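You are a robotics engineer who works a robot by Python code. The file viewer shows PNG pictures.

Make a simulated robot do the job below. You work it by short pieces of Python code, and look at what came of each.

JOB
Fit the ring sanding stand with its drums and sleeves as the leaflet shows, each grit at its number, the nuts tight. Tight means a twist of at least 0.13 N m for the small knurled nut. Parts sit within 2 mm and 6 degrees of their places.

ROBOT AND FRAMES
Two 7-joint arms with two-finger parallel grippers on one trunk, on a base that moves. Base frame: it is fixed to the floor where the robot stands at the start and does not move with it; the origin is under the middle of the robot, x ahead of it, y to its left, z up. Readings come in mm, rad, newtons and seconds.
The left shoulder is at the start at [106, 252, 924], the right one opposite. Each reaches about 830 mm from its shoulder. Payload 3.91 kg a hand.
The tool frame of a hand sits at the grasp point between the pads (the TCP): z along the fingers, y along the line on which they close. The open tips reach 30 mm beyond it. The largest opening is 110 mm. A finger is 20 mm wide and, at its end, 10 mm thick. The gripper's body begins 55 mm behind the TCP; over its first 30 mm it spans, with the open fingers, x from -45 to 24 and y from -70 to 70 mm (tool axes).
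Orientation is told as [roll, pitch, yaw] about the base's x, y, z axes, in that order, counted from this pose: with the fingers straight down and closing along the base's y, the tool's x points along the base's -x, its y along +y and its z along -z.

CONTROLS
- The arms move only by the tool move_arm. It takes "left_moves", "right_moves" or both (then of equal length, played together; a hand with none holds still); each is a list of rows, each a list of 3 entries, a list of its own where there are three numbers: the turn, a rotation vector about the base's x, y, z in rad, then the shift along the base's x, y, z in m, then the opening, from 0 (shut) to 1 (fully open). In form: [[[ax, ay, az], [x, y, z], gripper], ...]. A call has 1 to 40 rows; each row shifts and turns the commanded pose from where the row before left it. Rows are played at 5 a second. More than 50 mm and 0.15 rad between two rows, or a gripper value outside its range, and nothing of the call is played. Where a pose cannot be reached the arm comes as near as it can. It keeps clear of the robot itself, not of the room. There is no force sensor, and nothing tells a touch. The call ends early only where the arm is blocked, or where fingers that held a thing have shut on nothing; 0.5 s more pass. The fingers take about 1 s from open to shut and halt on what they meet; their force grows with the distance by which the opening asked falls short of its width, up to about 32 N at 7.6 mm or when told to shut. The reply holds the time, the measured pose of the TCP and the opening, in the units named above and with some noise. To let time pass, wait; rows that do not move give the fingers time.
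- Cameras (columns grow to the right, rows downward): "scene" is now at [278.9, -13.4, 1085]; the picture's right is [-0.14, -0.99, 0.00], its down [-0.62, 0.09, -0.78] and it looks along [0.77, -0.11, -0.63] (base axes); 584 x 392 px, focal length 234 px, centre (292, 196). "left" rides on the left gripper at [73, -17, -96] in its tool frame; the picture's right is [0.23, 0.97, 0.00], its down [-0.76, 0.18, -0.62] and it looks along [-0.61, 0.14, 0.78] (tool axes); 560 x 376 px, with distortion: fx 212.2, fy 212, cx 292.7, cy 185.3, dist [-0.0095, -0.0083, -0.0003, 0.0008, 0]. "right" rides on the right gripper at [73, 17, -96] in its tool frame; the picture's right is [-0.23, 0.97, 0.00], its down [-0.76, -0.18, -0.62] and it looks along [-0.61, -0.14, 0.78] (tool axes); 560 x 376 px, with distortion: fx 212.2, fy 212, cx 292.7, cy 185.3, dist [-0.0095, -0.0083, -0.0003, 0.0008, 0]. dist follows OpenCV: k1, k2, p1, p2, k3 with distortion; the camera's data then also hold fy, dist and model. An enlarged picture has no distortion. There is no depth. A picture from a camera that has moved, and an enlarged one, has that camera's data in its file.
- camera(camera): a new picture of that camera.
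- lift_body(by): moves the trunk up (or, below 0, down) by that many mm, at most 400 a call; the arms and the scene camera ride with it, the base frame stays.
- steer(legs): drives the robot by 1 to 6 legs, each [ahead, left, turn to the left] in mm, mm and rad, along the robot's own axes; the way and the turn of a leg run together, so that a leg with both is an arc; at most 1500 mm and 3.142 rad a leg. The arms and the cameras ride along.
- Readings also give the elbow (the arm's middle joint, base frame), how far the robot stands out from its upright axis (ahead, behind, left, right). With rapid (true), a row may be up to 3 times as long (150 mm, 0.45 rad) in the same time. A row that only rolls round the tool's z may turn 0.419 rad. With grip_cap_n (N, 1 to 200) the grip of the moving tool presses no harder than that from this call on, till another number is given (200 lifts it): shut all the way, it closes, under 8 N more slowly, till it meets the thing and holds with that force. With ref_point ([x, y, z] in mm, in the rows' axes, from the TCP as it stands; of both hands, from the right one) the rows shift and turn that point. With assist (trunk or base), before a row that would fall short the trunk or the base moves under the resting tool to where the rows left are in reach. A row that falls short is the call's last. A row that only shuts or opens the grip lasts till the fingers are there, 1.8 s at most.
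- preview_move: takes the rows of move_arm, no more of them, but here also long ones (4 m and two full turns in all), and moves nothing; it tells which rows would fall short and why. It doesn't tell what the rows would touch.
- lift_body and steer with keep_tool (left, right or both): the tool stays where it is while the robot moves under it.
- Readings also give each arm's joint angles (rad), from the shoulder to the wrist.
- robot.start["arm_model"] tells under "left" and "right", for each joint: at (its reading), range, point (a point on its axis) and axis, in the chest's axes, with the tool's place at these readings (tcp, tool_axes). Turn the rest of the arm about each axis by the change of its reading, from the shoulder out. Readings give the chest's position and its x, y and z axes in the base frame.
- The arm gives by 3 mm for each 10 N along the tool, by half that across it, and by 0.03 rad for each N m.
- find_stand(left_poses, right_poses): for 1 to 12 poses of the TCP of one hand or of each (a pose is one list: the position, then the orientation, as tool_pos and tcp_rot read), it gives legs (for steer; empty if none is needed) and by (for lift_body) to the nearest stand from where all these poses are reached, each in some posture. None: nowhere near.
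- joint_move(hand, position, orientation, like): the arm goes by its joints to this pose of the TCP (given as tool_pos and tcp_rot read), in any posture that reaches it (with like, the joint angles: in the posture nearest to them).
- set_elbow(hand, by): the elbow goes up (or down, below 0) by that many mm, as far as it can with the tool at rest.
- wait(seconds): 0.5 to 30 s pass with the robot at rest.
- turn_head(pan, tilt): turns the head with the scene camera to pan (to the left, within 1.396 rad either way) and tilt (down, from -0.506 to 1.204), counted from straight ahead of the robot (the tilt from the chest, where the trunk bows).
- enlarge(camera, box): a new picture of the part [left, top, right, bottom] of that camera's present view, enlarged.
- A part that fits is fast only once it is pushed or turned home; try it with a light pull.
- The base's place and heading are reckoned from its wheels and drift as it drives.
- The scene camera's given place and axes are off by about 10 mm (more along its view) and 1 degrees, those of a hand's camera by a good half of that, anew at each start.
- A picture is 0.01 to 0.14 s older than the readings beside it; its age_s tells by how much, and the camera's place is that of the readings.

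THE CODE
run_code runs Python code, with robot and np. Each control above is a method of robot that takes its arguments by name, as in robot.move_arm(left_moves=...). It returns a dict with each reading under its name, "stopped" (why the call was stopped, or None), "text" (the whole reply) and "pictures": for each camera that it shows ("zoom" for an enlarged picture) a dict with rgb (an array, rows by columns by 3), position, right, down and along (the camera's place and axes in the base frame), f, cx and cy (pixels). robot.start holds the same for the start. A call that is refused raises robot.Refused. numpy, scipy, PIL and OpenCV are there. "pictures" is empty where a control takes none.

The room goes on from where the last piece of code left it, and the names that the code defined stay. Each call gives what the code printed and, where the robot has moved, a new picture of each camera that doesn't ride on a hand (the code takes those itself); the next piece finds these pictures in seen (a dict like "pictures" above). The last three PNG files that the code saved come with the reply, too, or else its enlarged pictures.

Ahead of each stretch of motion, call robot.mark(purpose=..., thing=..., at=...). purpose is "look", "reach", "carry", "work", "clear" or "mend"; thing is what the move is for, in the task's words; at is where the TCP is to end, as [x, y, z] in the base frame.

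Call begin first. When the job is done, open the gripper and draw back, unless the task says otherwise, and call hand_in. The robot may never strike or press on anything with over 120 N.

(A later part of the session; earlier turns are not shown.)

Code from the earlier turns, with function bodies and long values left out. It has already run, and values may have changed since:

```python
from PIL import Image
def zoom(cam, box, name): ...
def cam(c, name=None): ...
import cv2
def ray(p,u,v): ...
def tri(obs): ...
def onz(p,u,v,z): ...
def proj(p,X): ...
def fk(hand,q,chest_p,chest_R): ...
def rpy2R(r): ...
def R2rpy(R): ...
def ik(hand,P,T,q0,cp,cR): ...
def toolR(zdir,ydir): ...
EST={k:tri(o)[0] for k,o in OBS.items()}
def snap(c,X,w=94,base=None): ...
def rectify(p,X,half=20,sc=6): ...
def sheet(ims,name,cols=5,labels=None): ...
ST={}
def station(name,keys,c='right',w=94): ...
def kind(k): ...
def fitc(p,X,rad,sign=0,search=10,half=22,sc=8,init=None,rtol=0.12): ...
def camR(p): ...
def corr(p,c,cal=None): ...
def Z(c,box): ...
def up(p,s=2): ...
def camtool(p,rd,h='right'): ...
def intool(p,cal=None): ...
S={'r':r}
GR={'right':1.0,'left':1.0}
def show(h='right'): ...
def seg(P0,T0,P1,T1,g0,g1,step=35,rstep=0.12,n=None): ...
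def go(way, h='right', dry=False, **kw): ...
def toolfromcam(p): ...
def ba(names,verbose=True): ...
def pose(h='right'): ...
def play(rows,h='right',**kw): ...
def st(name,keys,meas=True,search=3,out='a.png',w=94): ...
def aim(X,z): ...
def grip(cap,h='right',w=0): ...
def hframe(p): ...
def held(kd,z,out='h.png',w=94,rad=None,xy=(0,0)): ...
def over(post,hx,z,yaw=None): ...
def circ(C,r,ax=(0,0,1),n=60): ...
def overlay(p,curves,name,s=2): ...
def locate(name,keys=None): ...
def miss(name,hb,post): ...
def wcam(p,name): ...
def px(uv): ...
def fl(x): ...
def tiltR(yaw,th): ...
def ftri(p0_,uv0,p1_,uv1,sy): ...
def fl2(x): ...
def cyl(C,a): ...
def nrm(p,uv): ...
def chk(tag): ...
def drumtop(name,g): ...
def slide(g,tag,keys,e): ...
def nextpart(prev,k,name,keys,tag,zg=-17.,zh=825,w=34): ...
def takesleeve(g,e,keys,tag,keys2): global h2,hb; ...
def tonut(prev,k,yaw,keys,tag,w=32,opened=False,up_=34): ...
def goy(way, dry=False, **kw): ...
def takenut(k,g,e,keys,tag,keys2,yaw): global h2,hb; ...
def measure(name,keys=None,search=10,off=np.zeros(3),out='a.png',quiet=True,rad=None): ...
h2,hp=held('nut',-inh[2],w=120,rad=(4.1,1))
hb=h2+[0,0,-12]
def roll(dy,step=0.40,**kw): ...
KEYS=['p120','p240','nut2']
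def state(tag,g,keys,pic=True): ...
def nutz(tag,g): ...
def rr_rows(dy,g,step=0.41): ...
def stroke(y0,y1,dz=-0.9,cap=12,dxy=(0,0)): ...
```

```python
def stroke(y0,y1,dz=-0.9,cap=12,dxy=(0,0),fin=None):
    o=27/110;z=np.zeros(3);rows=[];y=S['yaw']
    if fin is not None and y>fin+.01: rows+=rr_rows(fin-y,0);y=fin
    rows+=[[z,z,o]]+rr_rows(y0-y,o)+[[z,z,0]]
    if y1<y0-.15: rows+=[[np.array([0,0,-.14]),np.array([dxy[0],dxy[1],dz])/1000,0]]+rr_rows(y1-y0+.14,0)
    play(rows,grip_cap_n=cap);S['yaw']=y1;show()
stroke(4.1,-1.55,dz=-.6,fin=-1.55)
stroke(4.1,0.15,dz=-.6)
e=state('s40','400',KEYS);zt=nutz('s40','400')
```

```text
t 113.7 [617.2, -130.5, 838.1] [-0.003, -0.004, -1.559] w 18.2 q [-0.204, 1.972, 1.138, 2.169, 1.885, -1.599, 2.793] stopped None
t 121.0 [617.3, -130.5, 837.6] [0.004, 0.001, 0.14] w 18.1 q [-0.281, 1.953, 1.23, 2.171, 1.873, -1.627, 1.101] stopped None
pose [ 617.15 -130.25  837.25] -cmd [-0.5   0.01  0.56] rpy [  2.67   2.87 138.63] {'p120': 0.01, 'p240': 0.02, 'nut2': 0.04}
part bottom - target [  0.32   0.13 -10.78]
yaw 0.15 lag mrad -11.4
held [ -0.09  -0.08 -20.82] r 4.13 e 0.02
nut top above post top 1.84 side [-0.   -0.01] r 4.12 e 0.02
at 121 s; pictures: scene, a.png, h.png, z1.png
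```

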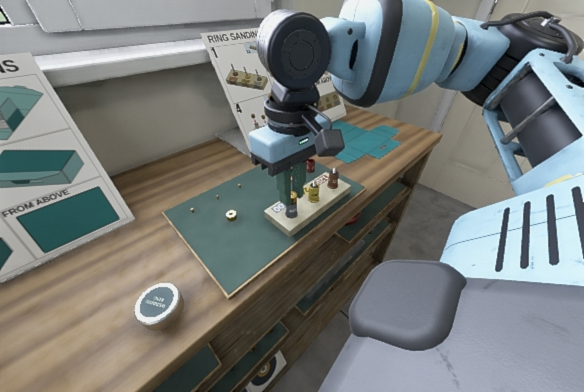

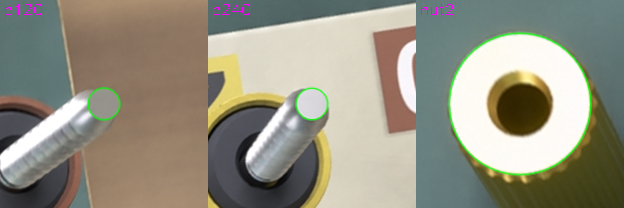

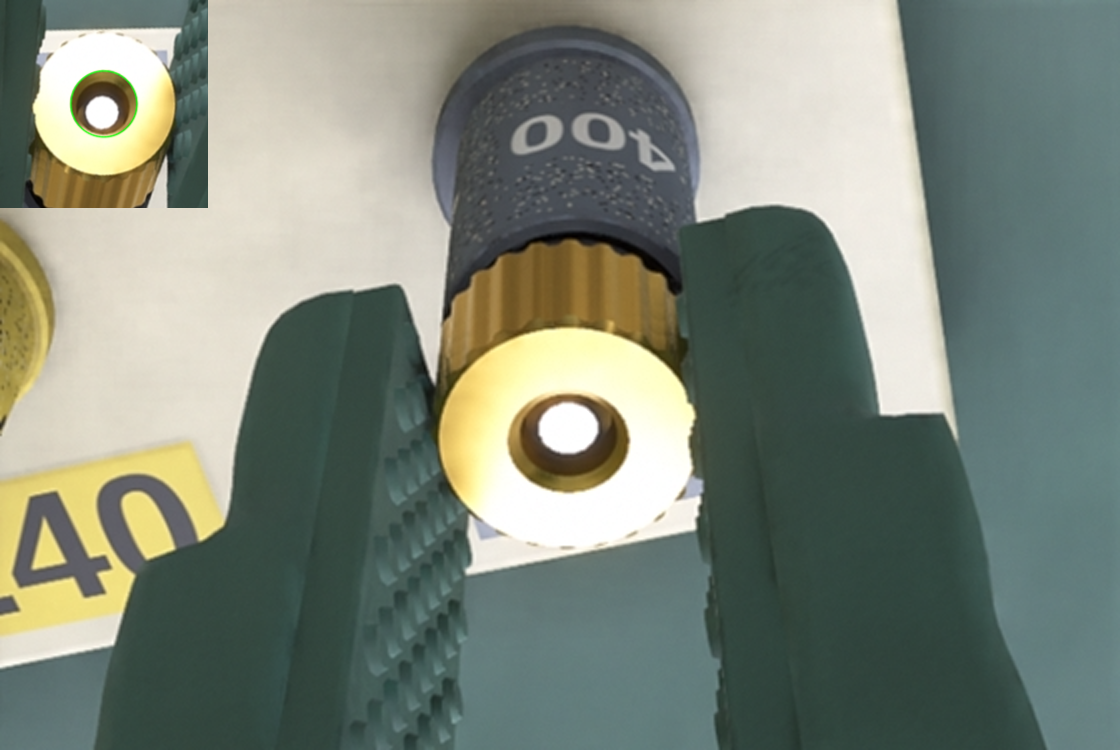

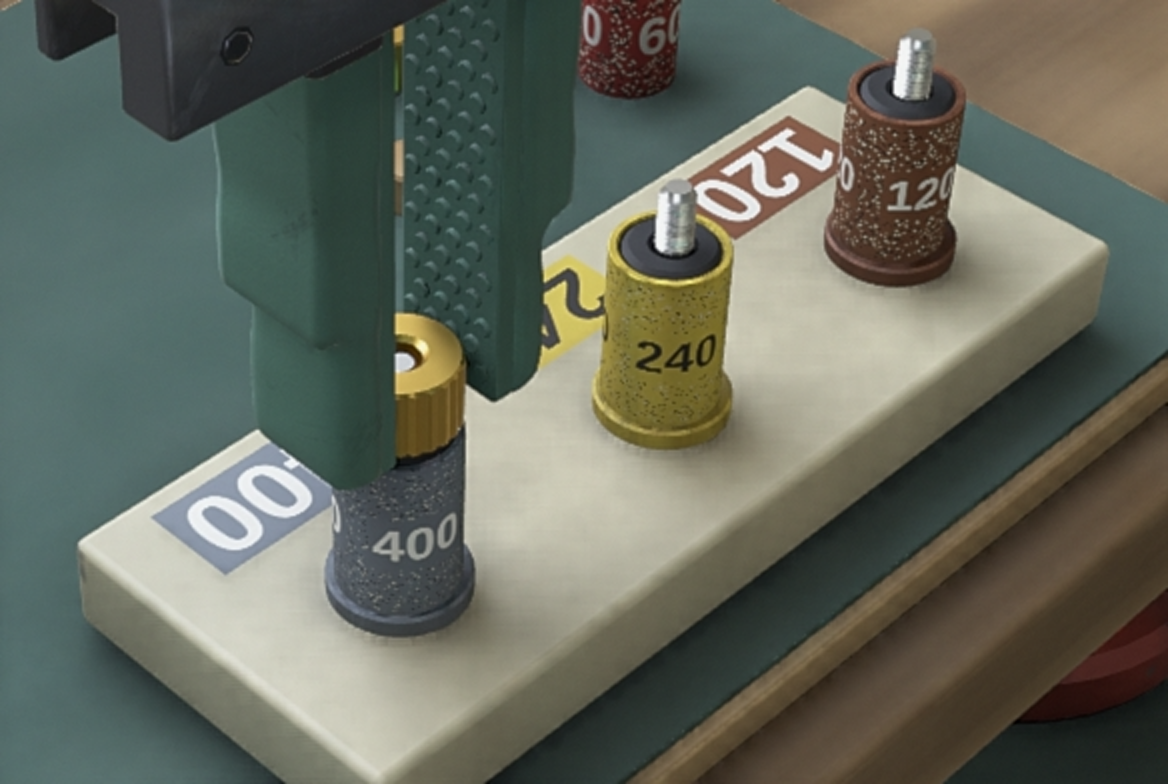

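```python
def strip(p=None,z=None):
    # unrolled side and top edge of the held nut, in the hand's frame
    z=S.get('nz',-20.3) if z is None else z
    if p is None: p=hframe(Z('right',[246,128,340,191]))
    best=None
    for ra,sg in ((4.1,1),(4.1,0),(8.87,-1),(8.87,0)):
        P,rr,er,ov=fitc(p,np.array([0,0,z]),ra,sg,1.8,half=14,rtol=.02)
        if best is None or er+abs(rr-ra)*.3<best[0]: best=(er+abs(rr-ra)*.3,P)
    P=best[1];a=np.radians(np.arange(100,240,.2));zz=np.arange(3,-15,-.125);A,ZZ=np.meshgrid(a,zz)
    X=np.stack([P[0]+9.2*np.cos(A),P[1]+9.2*np.sin(A),P[2]+ZZ],-1).reshape(-1,3)
    uv=proj(p,X).reshape(*A.shape,2).astype(np.float32);im=cv2.remap(p['rgb'],uv[...,0],uv[...,1],cv2.INTER_CUBIC)
    for x in range(50,700,75): im[:10,x]=(255,0,0);im[-10:,x]=(255,0,0)
    return im
STR=[strip()];LAB=['start']
for i in range(2):
    roll(-.85,grip_cap_n=5);STR.append(strip());LAB.append('%.2f'%S['yaw'])
sheet(STR,'b.png',1,LAB)
Image.fromarray(up(Z('scene',[258,165,356,231]))).save('z1.png')
Image.fromarray(up(Z('right',[246,128,340,191]))).save('h.png')
```

```text
t 122.1 [617.8, -130.2, 836.5] [0.003, 0.0, -0.703] w 18.1 q [-0.257, 1.955, 1.204, 2.173, 1.874, -1.618, 1.943] stopped None
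t 123.1 [617.8, -130.1, 836.0] [0.0, -0.002, -1.554] w 18.2 q [-0.209, 1.965, 1.147, 2.173, 1.881, -1.597, 2.787] stopped None
at 123 s; pictures: scene, b.png, z1.png, h.png
```

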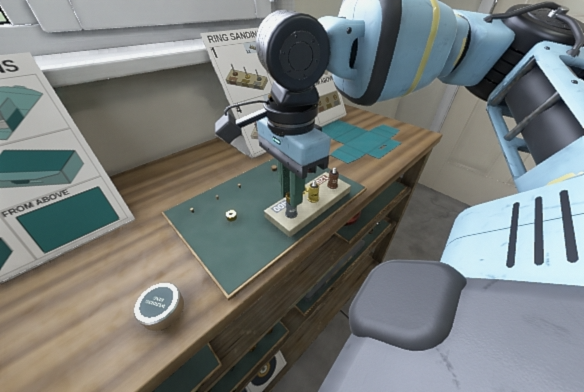

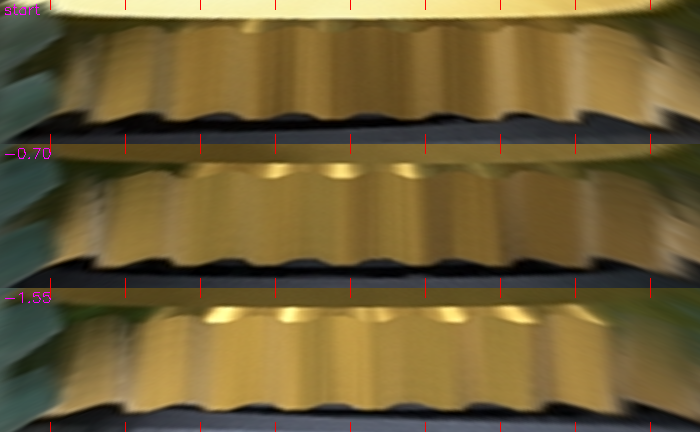

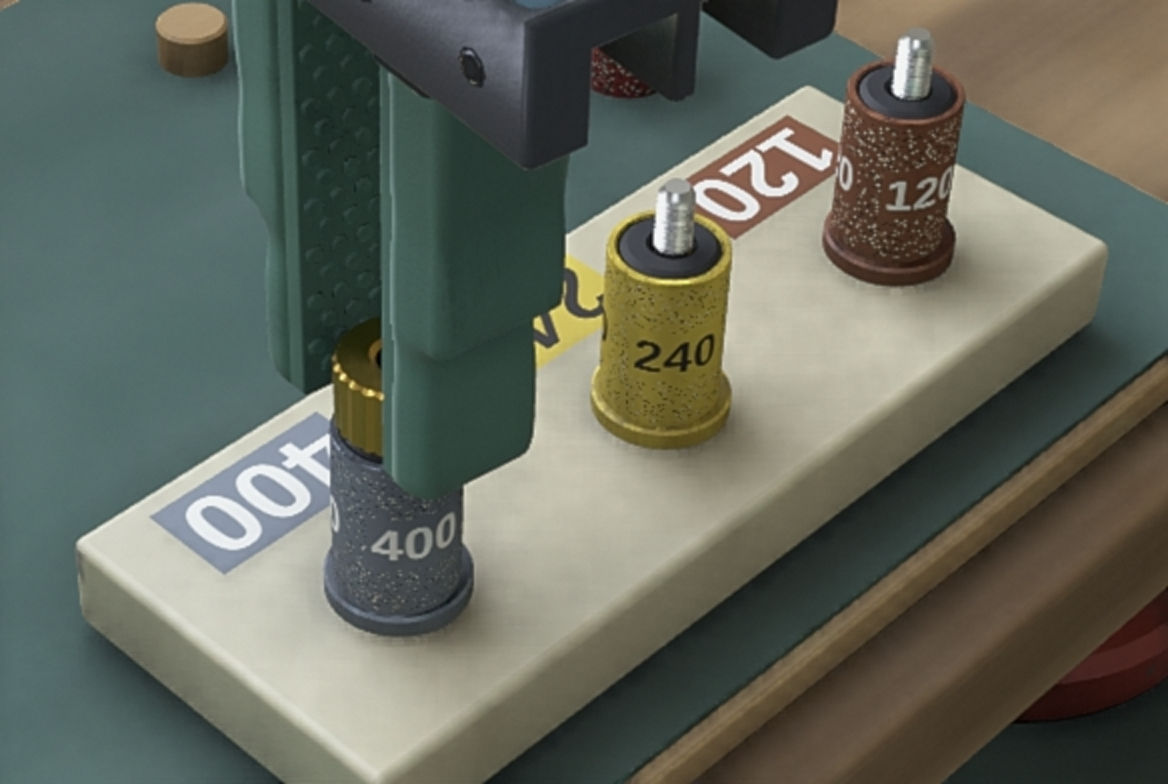

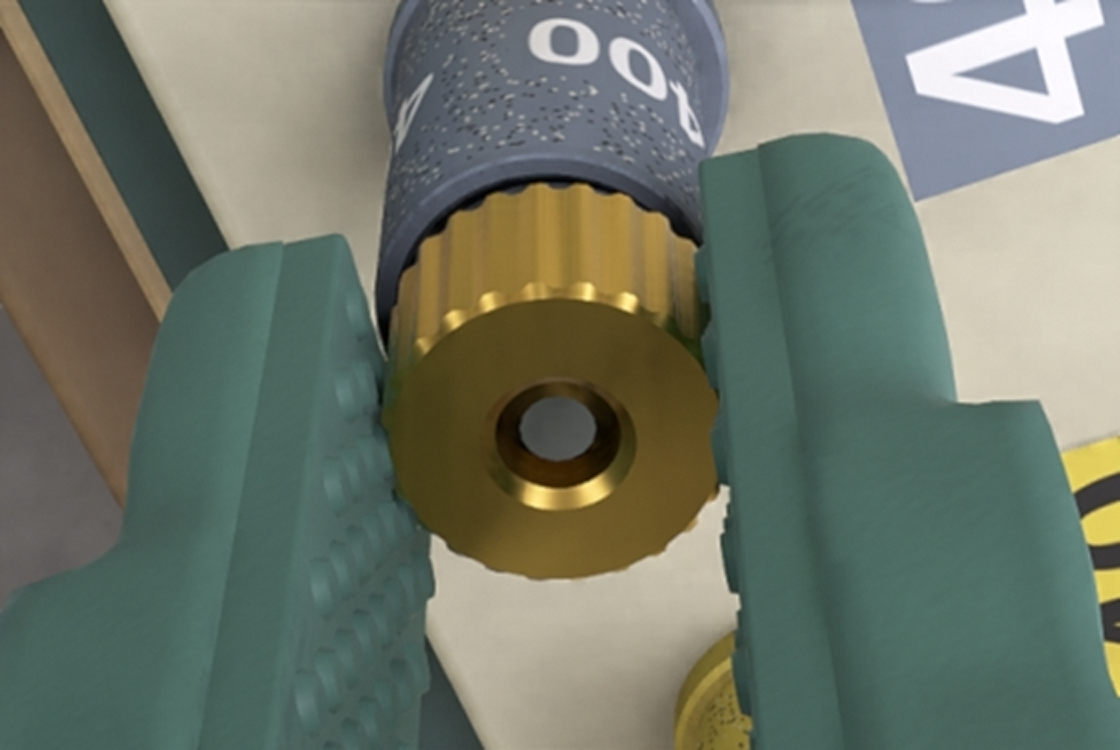

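```python
def depth(p,z=-20.3):
    best=None
    for ra,sg in ((4.1,1),(4.1,0),(8.87,-1),(8.87,0)):
        P,rr,er,ov=fitc(p,np.array([0,0,z]),ra,sg,1.8,half=14,sc=12,rtol=.02)
        if best is None or er+abs(rr-ra)*.3<best[0]: best=(er+abs(rr-ra)*.3,P,ov)
    P=best[1];b2=None
    for sg in (-1,0):
        Q,rr,er,ov=fitc(p,P+[-1,.2,0],2.03,sg,1.,half=14,sc=12,rtol=.02)
        if b2 is None or er+abs(rr-2.03)<b2[0]: b2=(er+abs(rr-2.03),Q,ov)
    Q=b2[1];v=p['position']-P;dp=((Q-P)[:2]@v[:2])/(v[:2]@v[:2])*v[2]
    print('nut',P,'post',Q-P,'depth %.2f'%dp,'q %.2f %.2f'%(best[0],b2[0]));return dp,np.hstack([best[2],b2[2]])
pn=hframe(Z('right',[246,128,340,191]))
sheet([depth(p)[1] for p in (ST['s39']['hp'],ST['s40']['hp'],pn)],'b.png',1)
```

```text
nut [ -0.04  -0.11 -20.3 ] post [-2.12  0.47  0.  ] depth 3.38 q 0.03 0.02
nut [ -0.44  -0.01 -20.3 ] post [-1.04  0.22  0.  ] depth 1.67 q 0.02 0.06
nut [  0.06  -0.11 -20.3 ] post [-0.96  0.21  0.  ] depth 1.53 q 0.05 0.01
at 123 s; pictures: b.png
```

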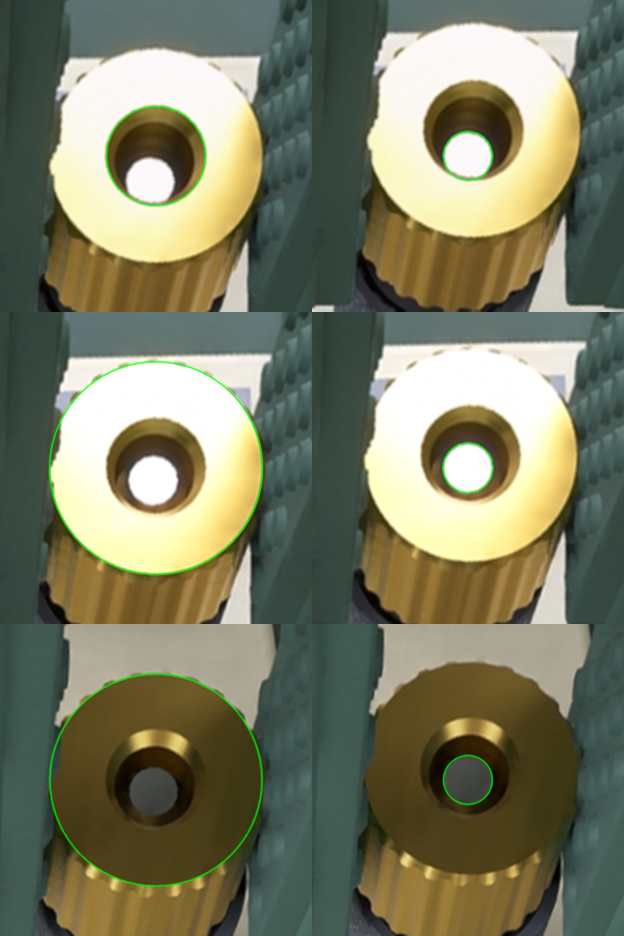

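```python
def phase(im):
    f=im.astype(float);gold=(f[...,0]-f[...,2])/(f.sum(-1)+30)
    m=(gold>0.13).astype(float)[100:140,150:525].sum(0);x=np.arange(150,525)
    m=m-np.polyval(np.polyfit(x,m,2),x);c=(m*np.exp(2j*np.pi*x/75)).mean()
    return np.degrees(np.angle(c))/24%15,abs(c)
SB=[258,165,356,231]
def standpos():
    # the stand's right end and left end against the fixed wooden plug, in scene pixels
    im=cv2.cvtColor(Z('scene',[250,150,360,224])['rgb'],cv2.COLOR_RGB2GRAY);return im
def look(lab):
    p=hframe(Z('right',[246,128,340,191]));im=strip(p);STR.append(im);LAB.append(lab)
    print('   phase %.1f (%.1f)'%phase(im),end='  ');depth(p,S.get('nz',-20.3));return phase(im)[0]
print([phase(s_) for s_ in STR])
STR=[];LAB=[]
stroke(4.1,4.1,cap=6);ph=look('4.1')
for i in range(4):
    roll(-.654);p2=look('%.2f'%S['yaw']);dp=(p2-ph+3)%15-3;ph=p2
    if dp>4: break
sheet(STR,'b.png',1,LAB)
Image.fromarray(up(Z('scene',SB))).save('z1.png')
Image.fromarray(up(Z('right',[246,128,340,191]))).save('h.png')
```

```text
[(np.float64(6.426736792978827), np.float64(2.3278358580951224)), (np.float64(8.608962251268952), np.float64(2.316516180912544)), (np.float64(14.521484478089857), np.float64(2.523872945361899))]
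t 127.9 [617.8, -129.9, 836.1] [0.003, -0.003, -2.187] w 18.2 q [-0.475, 1.939, 1.457, 2.175, 1.834, -1.705, -2.827] stopped None
   phase 6.6 (2.1)  nut [  0.14  -0.07 -20.3 ] post [-0.96  0.2   0.  ] depth 1.52 q 0.02 0.03
t 128.7 [617.9, -130.0, 836.0] [0.003, -0.002, -2.842] w 17.9 q [-0.414, 1.943, 1.386, 2.173, 1.847, -1.682, -2.182] stopped None
   phase 6.1 (1.6)  nut [  0.14  -0.08 -20.3 ] post [-0.89  0.19  0.  ] depth 1.41 q 0.02 0.03
t 129.5 [617.8, -131.0, 836.6] [0.001, -0.003, 2.789] w 17.9 q [-0.398, 1.943, 1.368, 2.173, 1.852, -1.676, -1.532] stopped None
   phase 5.8 (1.6)  nut [  0.13  -0.08 -20.3 ] post [-0.81  0.18  0.  ] depth 1.29 q 0.03 0.02
t 130.7 [617.8, -131.1, 836.5] [0.002, -0.002, 2.137] w 17.9 q [-0.367, 1.944, 1.332, 2.173, 1.857, -1.662, -0.885] stopped None
   phase 5.6 (1.4)  nut [  0.14  -0.07 -20.3 ] post [-0.76  0.16  0.  ] depth 1.20 q 0.02 0.02
t 131.5 [617.8, -131.1, 836.6] [0.004, -0.006, 1.478] w 17.9 q [-0.346, 1.944, 1.306, 2.173, 1.861, -1.651, -0.23] stopped None
   phase 6.2 (1.7)  nut [ -0.01  -0.02 -20.3 ] post [-0.67  0.13  0.  ] depth 1.07 q 0.02 0.06
at 132 s; pictures: scene, b.png, z1.png, h.png
```

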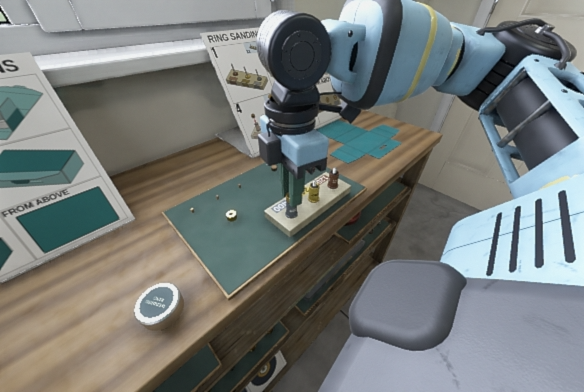

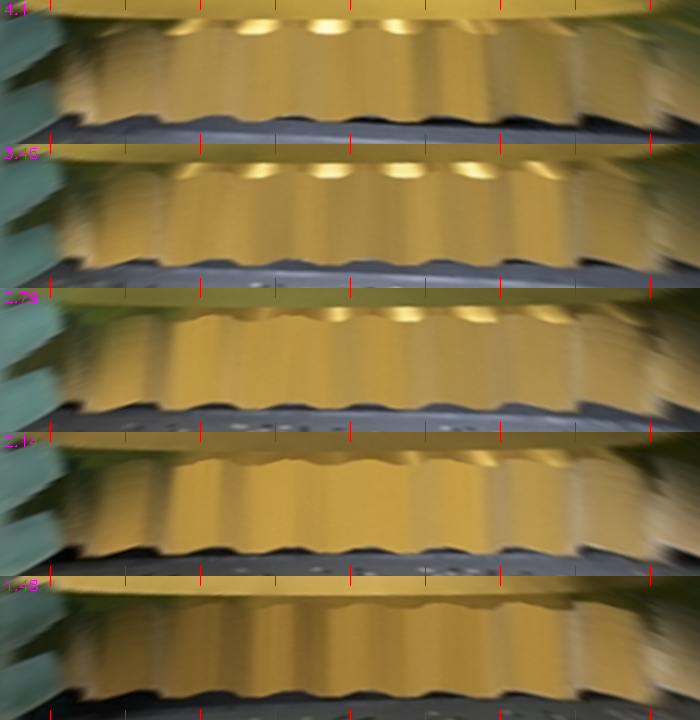

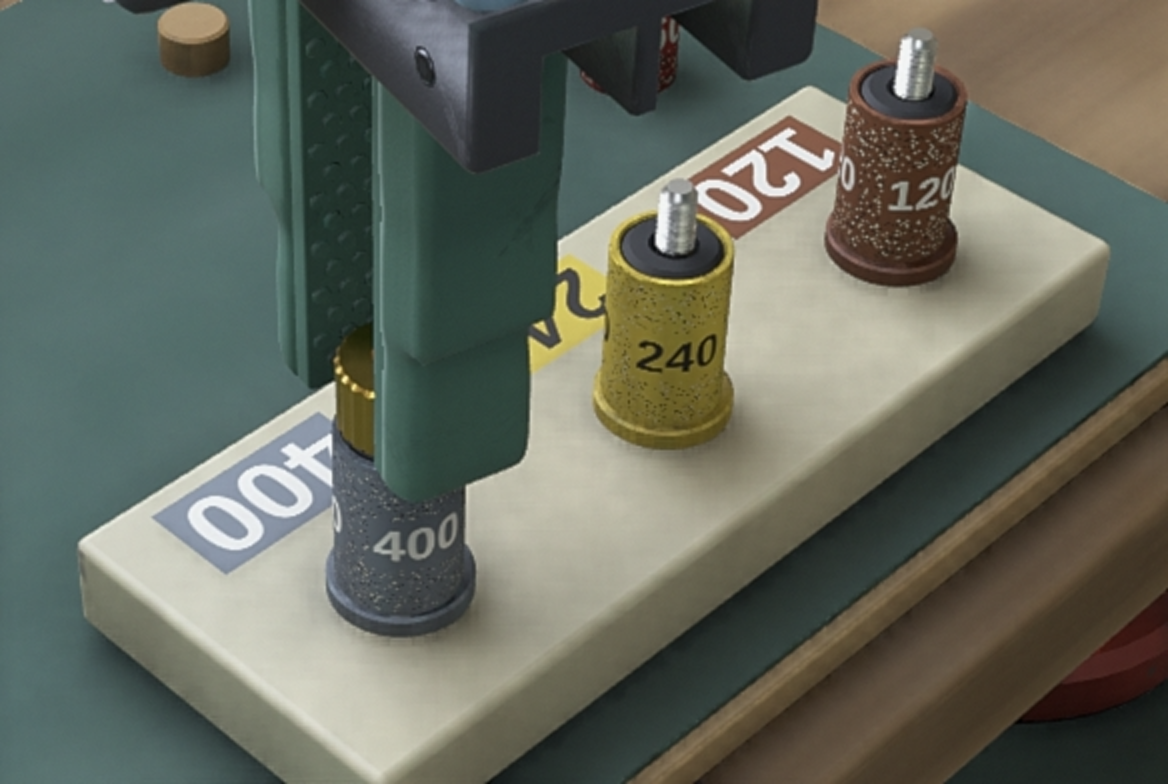

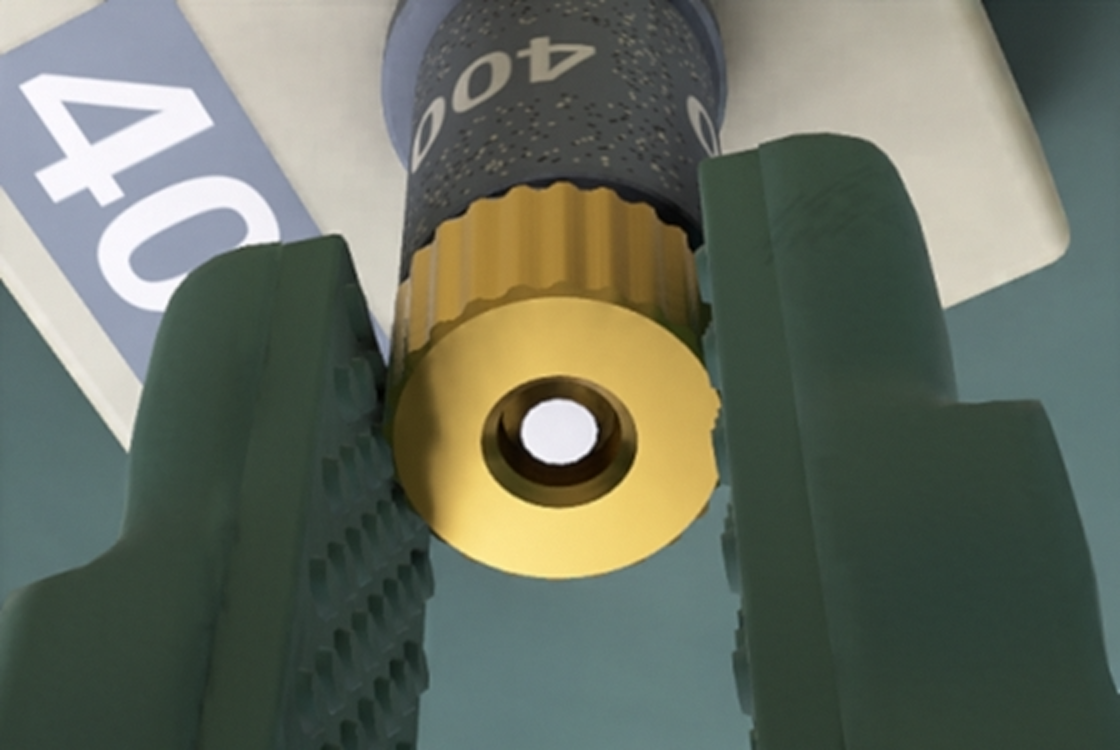

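```python
REF=Z('scene',SB)['rgb']
def standshift():
    im=Z('scene',SB)['rgb'];out=[]
    for (x,y,w,h) in ((520,105,45,60),(25,255,50,60),(450,310,120,80)):
        m=cv2.matchTemplate(im,REF[y:y+h,x:x+w],cv2.TM_CCOEFF_NORMED);_,mx,_,loc=cv2.minMaxLoc(m);out.append((loc[0]-x,loc[1]-y,round(mx,2)))
    print('   stand px',out[:2]);return max(abs(v) for o in out[:2] for v in o[:2])
STR=STR[-1:];LAB=LAB[-1:]
for i in range(4):
    roll(-.393,.2);p2=look('%.2f'%S['yaw']);dp=(p2-ph+3)%15-3;ph=p2
    if standshift()>3 or dp>3: break
sheet(STR,'b.png',1,LAB)
Image.fromarray(up(Z('scene',SB))).save('z1.png')
Image.fromarray(up(Z('right',[246,128,340,191]))).save('h.png')
```

```text
t 132.3 [617.6, -131.0, 836.9] [-0.002, 0.0, 1.082] w 17.9 q [-0.323, 1.948, 1.285, 2.176, 1.861, -1.646, 0.168] stopped None
   phase 5.9 (1.7)  nut [ -0.21   0.   -20.3 ] post [-0.63  0.13  0.  ] depth 1.00 q 0.01 0.02
   stand px [(1, -1, 1.0), (0, -1, 1.0)]
t 133.0 [617.7, -131.0, 836.8] [-0.002, -0.002, 0.694] w 17.9 q [-0.312, 1.95, 1.269, 2.175, 1.864, -1.642, 0.557] stopped None
   phase 5.5 (1.5)  nut [ -0.23  -0.01 -20.3 ] post [-0.59  0.14  0.  ] depth 0.94 q 0.01 0.05
   stand px [(1, -1, 1.0), (0, -1, 1.0)]
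t 134.0 [617.0, -130.7, 836.1] [0.0, 0.0, 0.299] w 18.6 q [-0.311, 1.951, 1.267, 2.173, 1.864, -1.641, 0.948] stopped None
   phase 14.1 (1.5)  nut [ -0.72   0.06 -20.3 ] post [-0.56  0.12  0.  ] depth 0.90 q 0.00 0.03
   stand px [(-1, 0, 1.0), (0, 0, 1.0)]
at 134 s; pictures: scene, b.png, z1.png, h.png
```

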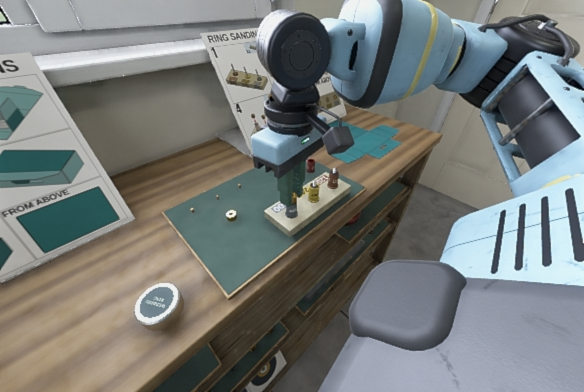

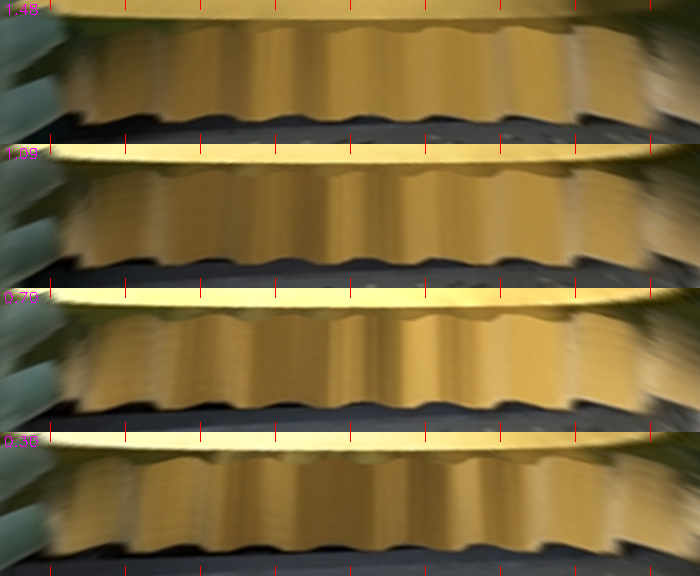

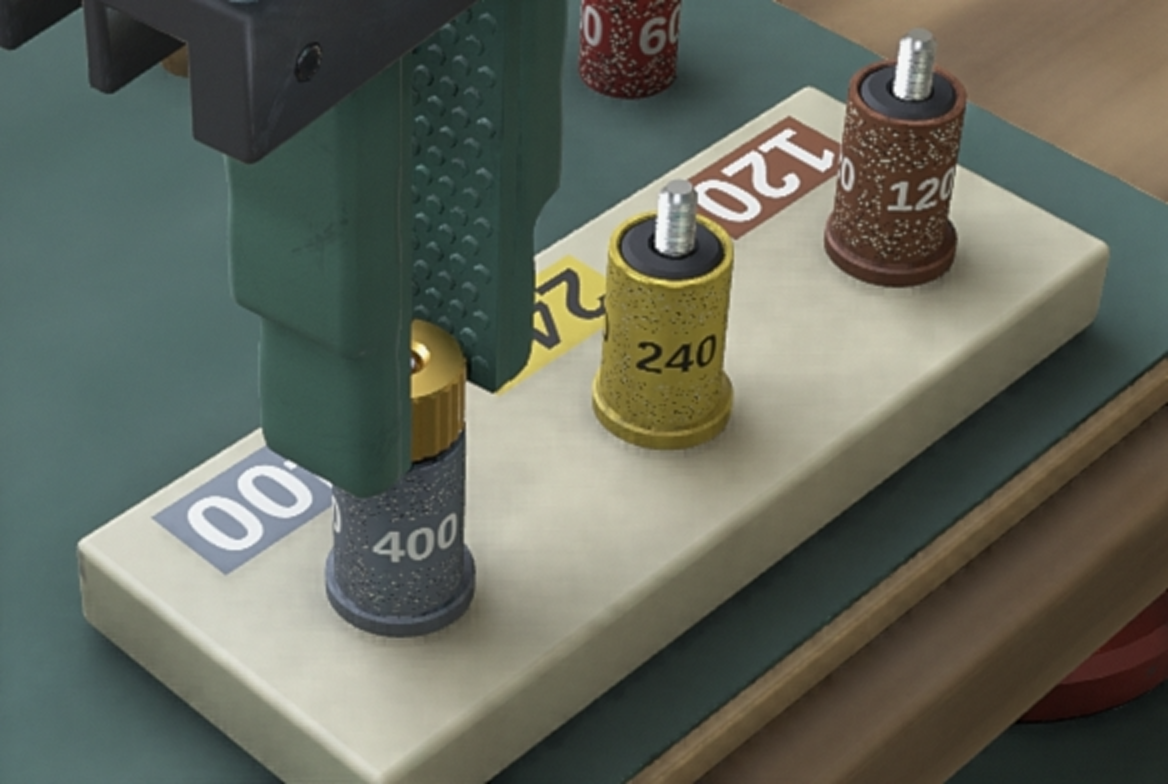

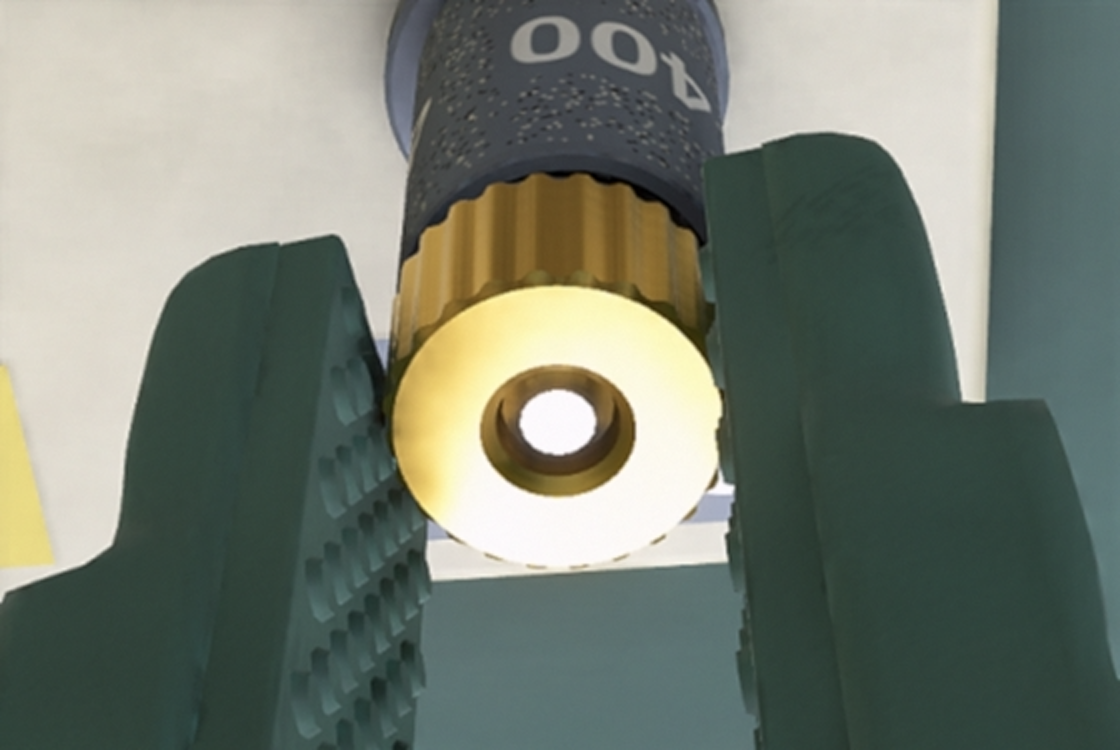

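```python
def lag():
    T=toolfromcam(cam('right'))[1];a=(R2rpy(T)[2]-S['yaw']+np.pi)%(2*np.pi)-np.pi;b=(S['r']['right_tcp_rot'][2]-S['yaw']+np.pi)%(2*np.pi)-np.pi
    print('   lag mrad %.1f %.1f'%(a*1000,b*1000))
STR=STR[-1:];LAB=LAB[-1:];lag()
for i in range(5):
    roll(-.131,.07,grip_cap_n=22);p2=look('%.2f'%S['yaw']);dp=(p2-ph+3)%15-3;ph=p2;lag()
    if standshift()>3 or dp>5: break
sheet(STR,'b.png',1,LAB)
Image.fromarray(up(Z('scene',SB))).save('z1.png')
Image.fromarray(up(Z('right',[246,128,340,191]))).save('h.png')
```

```text
lag mrad -6.1 -6.0
t 134.8 [617.1, -130.8, 836.2] [-0.001, 0.001, 0.176] w 17.9 q [-0.298, 1.953, 1.251, 2.173, 1.868, -1.635, 1.072] stopped None
   phase 2.8 (1.4)  nut [ -0.84   0.07 -20.3 ] post [-0.56  0.13  0.  ] depth 0.91 q 0.00 0.03
   lag mrad -1.0 2.0
   stand px [(0, 0, 1.0), (0, 0, 1.0)]
t 135.9 [617.3, -130.8, 836.2] [0.0, 0.0, 0.037] w 17.7 q [-0.284, 1.955, 1.236, 2.173, 1.869, -1.63, 1.204] stopped None
   phase 10.5 (1.7)  nut [ -1.05   0.07 -20.3 ] post [-0.56  0.13  0.  ] depth 0.90 q 0.00 0.01
   lag mrad -6.2 -6.0
   stand px [(-1, 0, 1.0), (0, 0, 1.0)]
at 136 s; pictures: scene, b.png, z1.png, h.png
```

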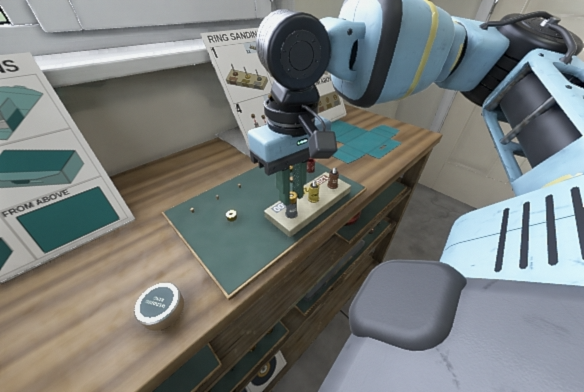

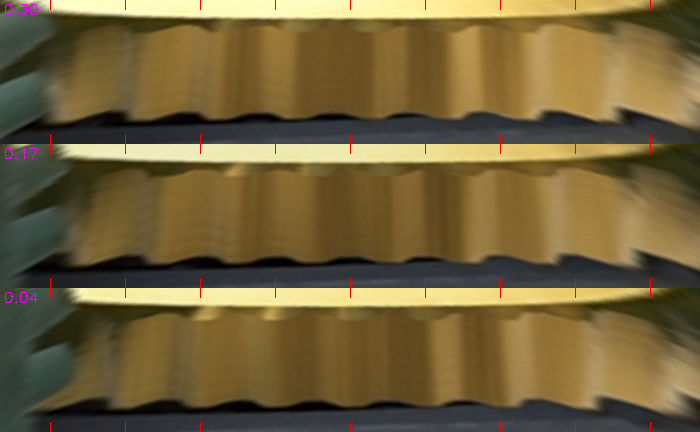

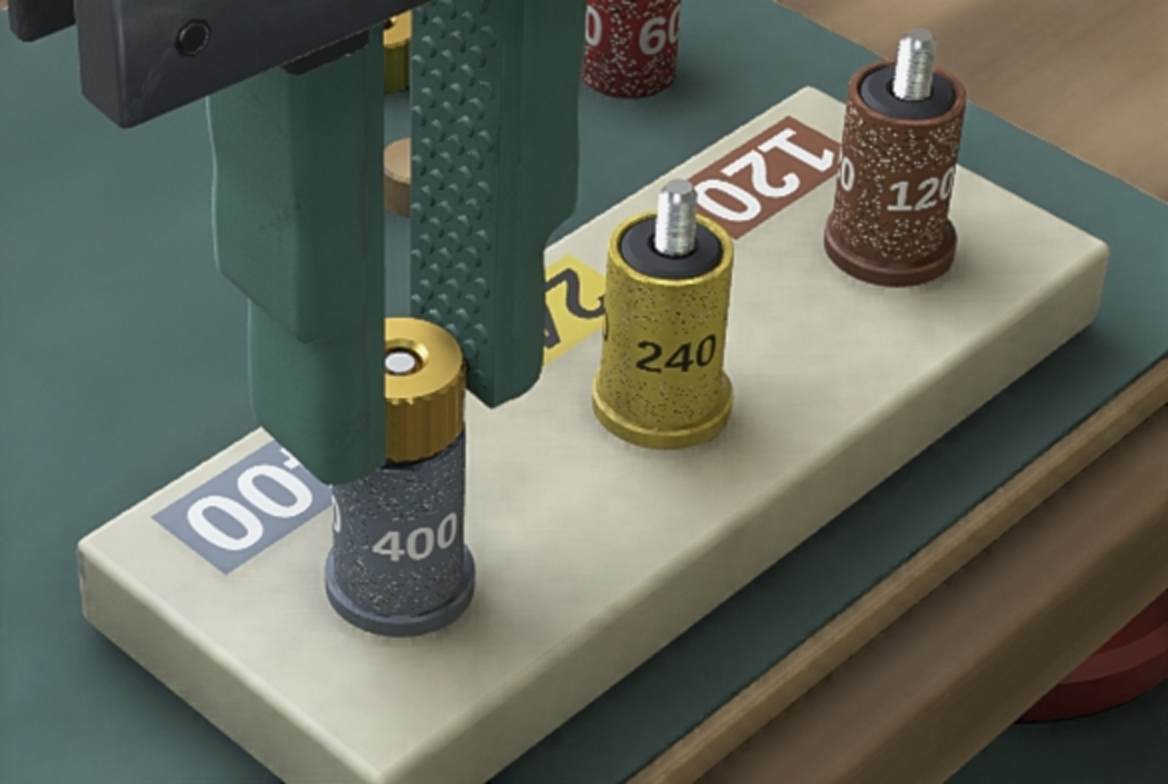

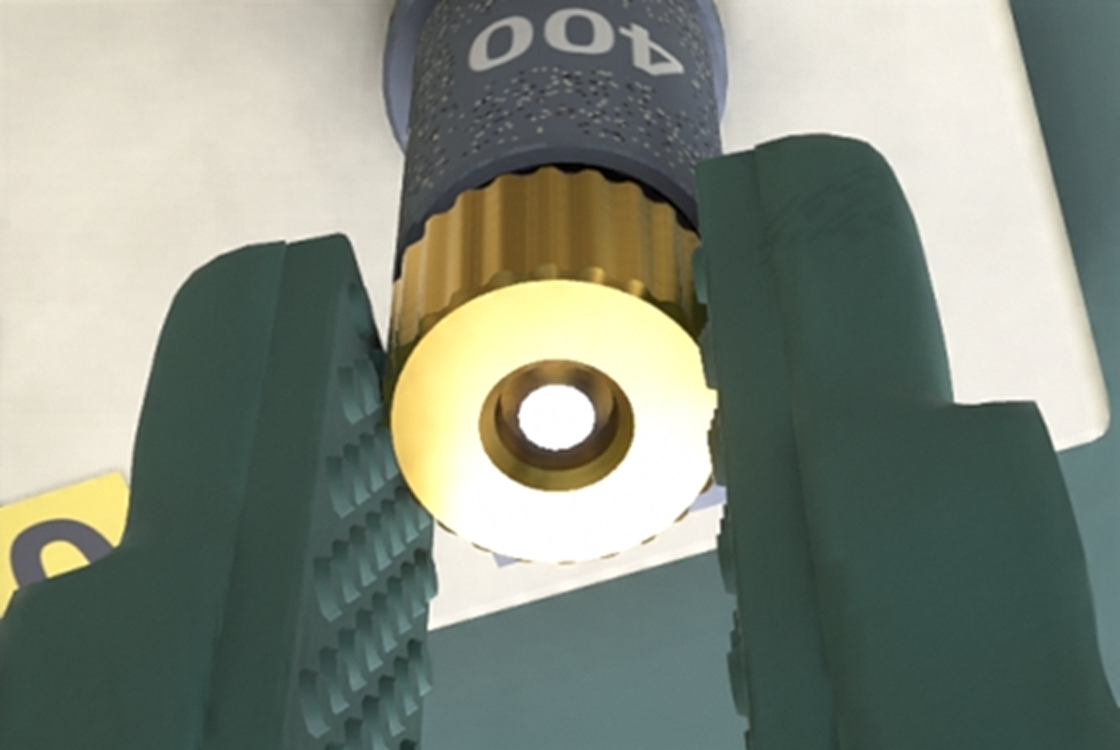

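```python
STR=STR[-1:];LAB=LAB[-1:]
for i in range(3):
    roll(-.175,.06,grip_cap_n=27);p2=look('%.2f'%S['yaw']);dp=(p2-ph+2)%15-2;ph=p2;print('   slip %.1f of 10.0'%dp);lag()
    if standshift()>3: break
sheet(STR,'b.png',1,LAB)
Image.fromarray(up(Z('scene',SB))).save('z1.png')
```

```text
t 136.8 [616.9, -130.8, 836.2] [0.002, -0.002, -0.13] w 17.2 q [-0.267, 1.955, 1.216, 2.175, 1.869, -1.621, 1.372] stopped None
   phase 14.0 (1.5)  nut [ -0.7    0.07 -20.3 ] post [-0.56  0.13  0.  ] depth 0.90 q 0.00 0.03
   slip 3.4 of 10.0
   lag mrad 1.1 2.0
   stand px [(-1, 0, 1.0), (0, 0, 1.0)]
t 137.6 [616.7, -130.7, 836.2] [0.0, 0.0, -0.304] w 17.5 q [-0.29, 1.953, 1.244, 2.175, 1.868, -1.634, 1.55] stopped None
   phase 2.5 (1.7)  nut [ -0.5    0.06 -20.3 ] post [-0.55  0.13  0.  ] depth 0.89 q 0.01 0.03
   slip 3.5 of 10.0
   lag mrad 2.7 3.0
   stand px [(0, -1, 0.99), (0, -1, 1.0)]
t 138.6 [616.8, -130.7, 836.2] [0.001, -0.001, -0.477] w 17.9 q [-0.272, 1.955, 1.223, 2.175, 1.871, -1.627, 1.721] stopped None
   phase 9.5 (1.9)  nut [ -0.52   0.05 -20.3 ] post [-0.54  0.13  0.  ] depth 0.88 q 0.01 0.03
   slip 7.1 of 10.0
   lag mrad 2.8 5.0
   stand px [(0, 0, 1.0), (0, -1, 1.0)]
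at 139 s; pictures: scene, b.png, z1.png
```

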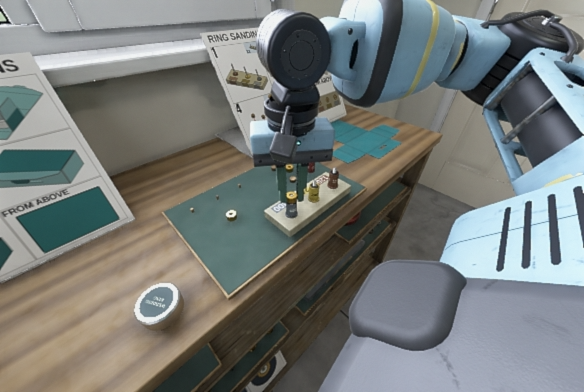

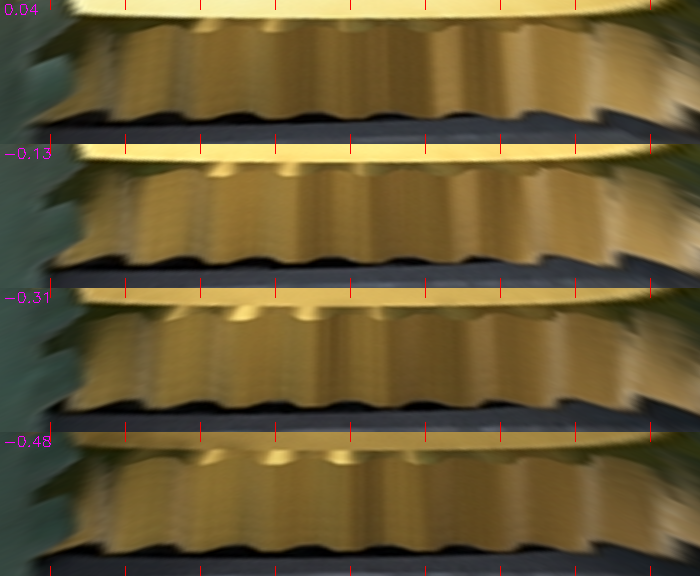

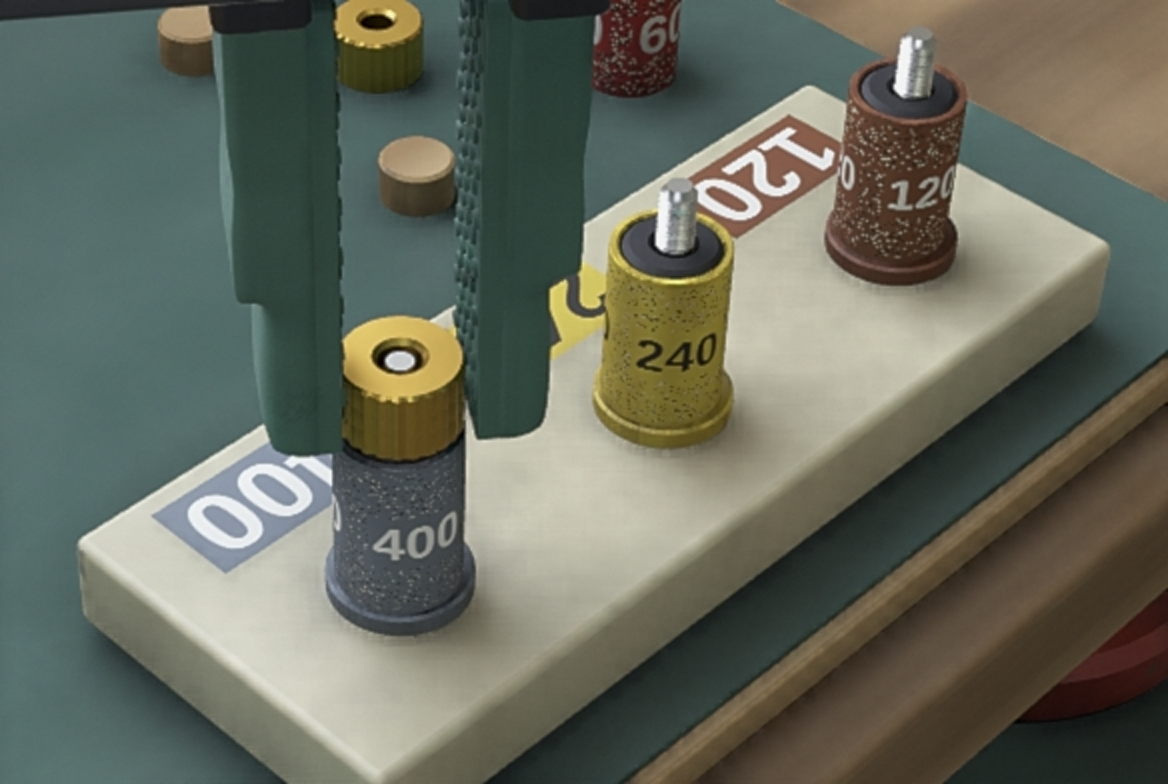

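```python
e=tonut('nut','nut2',1.0,['nut1'][:0],'s41',up_=20)
```

```text
t 142.7 [689.0, -43.2, 806.2] [0.0, 0.0, 0.997] w 32.7 q [-0.489, 2.269, 1.299, 1.869, 1.813, -1.527, 0.246] stopped None
pose [688.08 -43.54 807.98] -cmd [-1.61 -0.05 -0.02] rpy [  0.33   1.75 997.6 ] {'nut2': 0.01}
part bottom - target [-1.04 -0.78 25.06]
at 143 s; pictures: scene, a.png, r.png
```

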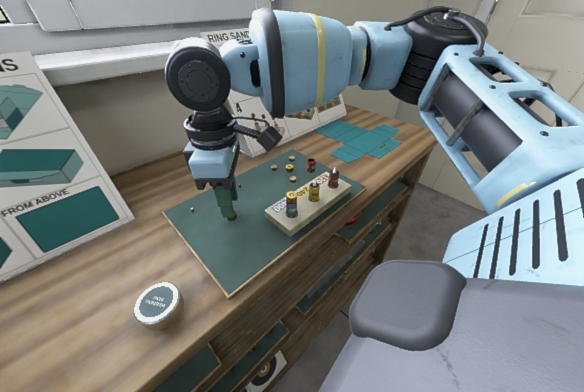

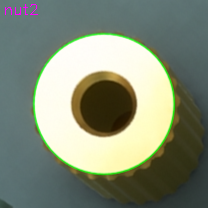

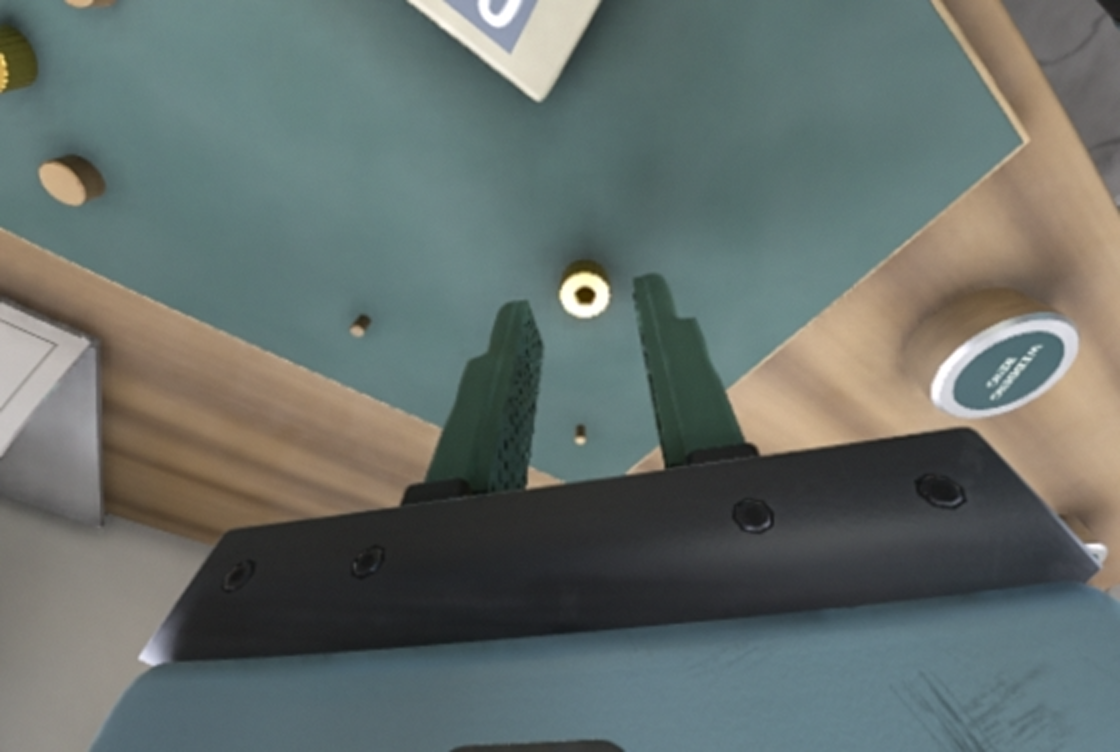

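```python
e=takenut('nut2','240',e*[.7,.7,1],[],'s42',['p120','p240','p400','plugC'],3.1)
```

```text
t 143.7 [689.0, -42.5, 783.1] [0.001, 0.0, 0.997] w 32.7 q [-0.522, 2.272, 1.269, 1.876, 1.777, -1.477, 0.253] stopped None
pose [689.62 -42.22 783.56] -cmd [-0.8   0.72  0.62] rpy [ -0.06   2.45 994.59] {'nut2': 0.01}
[ 0.71  0.13 21.15]
held [ -0.71   0.13 -21.15] r 8.83 e 0.00
t 144.6 [688.8, -42.8, 782.9] [0.001, 0.0, 0.997] w 18.0 q [-0.522, 2.272, 1.269, 1.876, 1.777, -1.477, 0.253] stopped None
held [ -0.26   0.01 -21.15] r 4.10 e 0.02
t 148.8 [626.0, -188.1, 872.2] [0.004, -0.004, 3.098] w 18.0 q [-0.382, 1.817, 1.473, 2.096, 1.871, -1.84, -2.005] stopped None
pose [ 625.37 -189.06  872.87] -cmd [-1.21  1.2   0.87] rpy [   2.71   -1.04 3098.14] {'p120': 0.01, 'p240': 0.02, 'p400': 0.01}
held [ -0.32   0.03 -21.15] r 4.14 e 0.02
part bottom - target [-0.38  0.29 24.57]
at 149 s; pictures: scene, a.png, h.png, r.png
```

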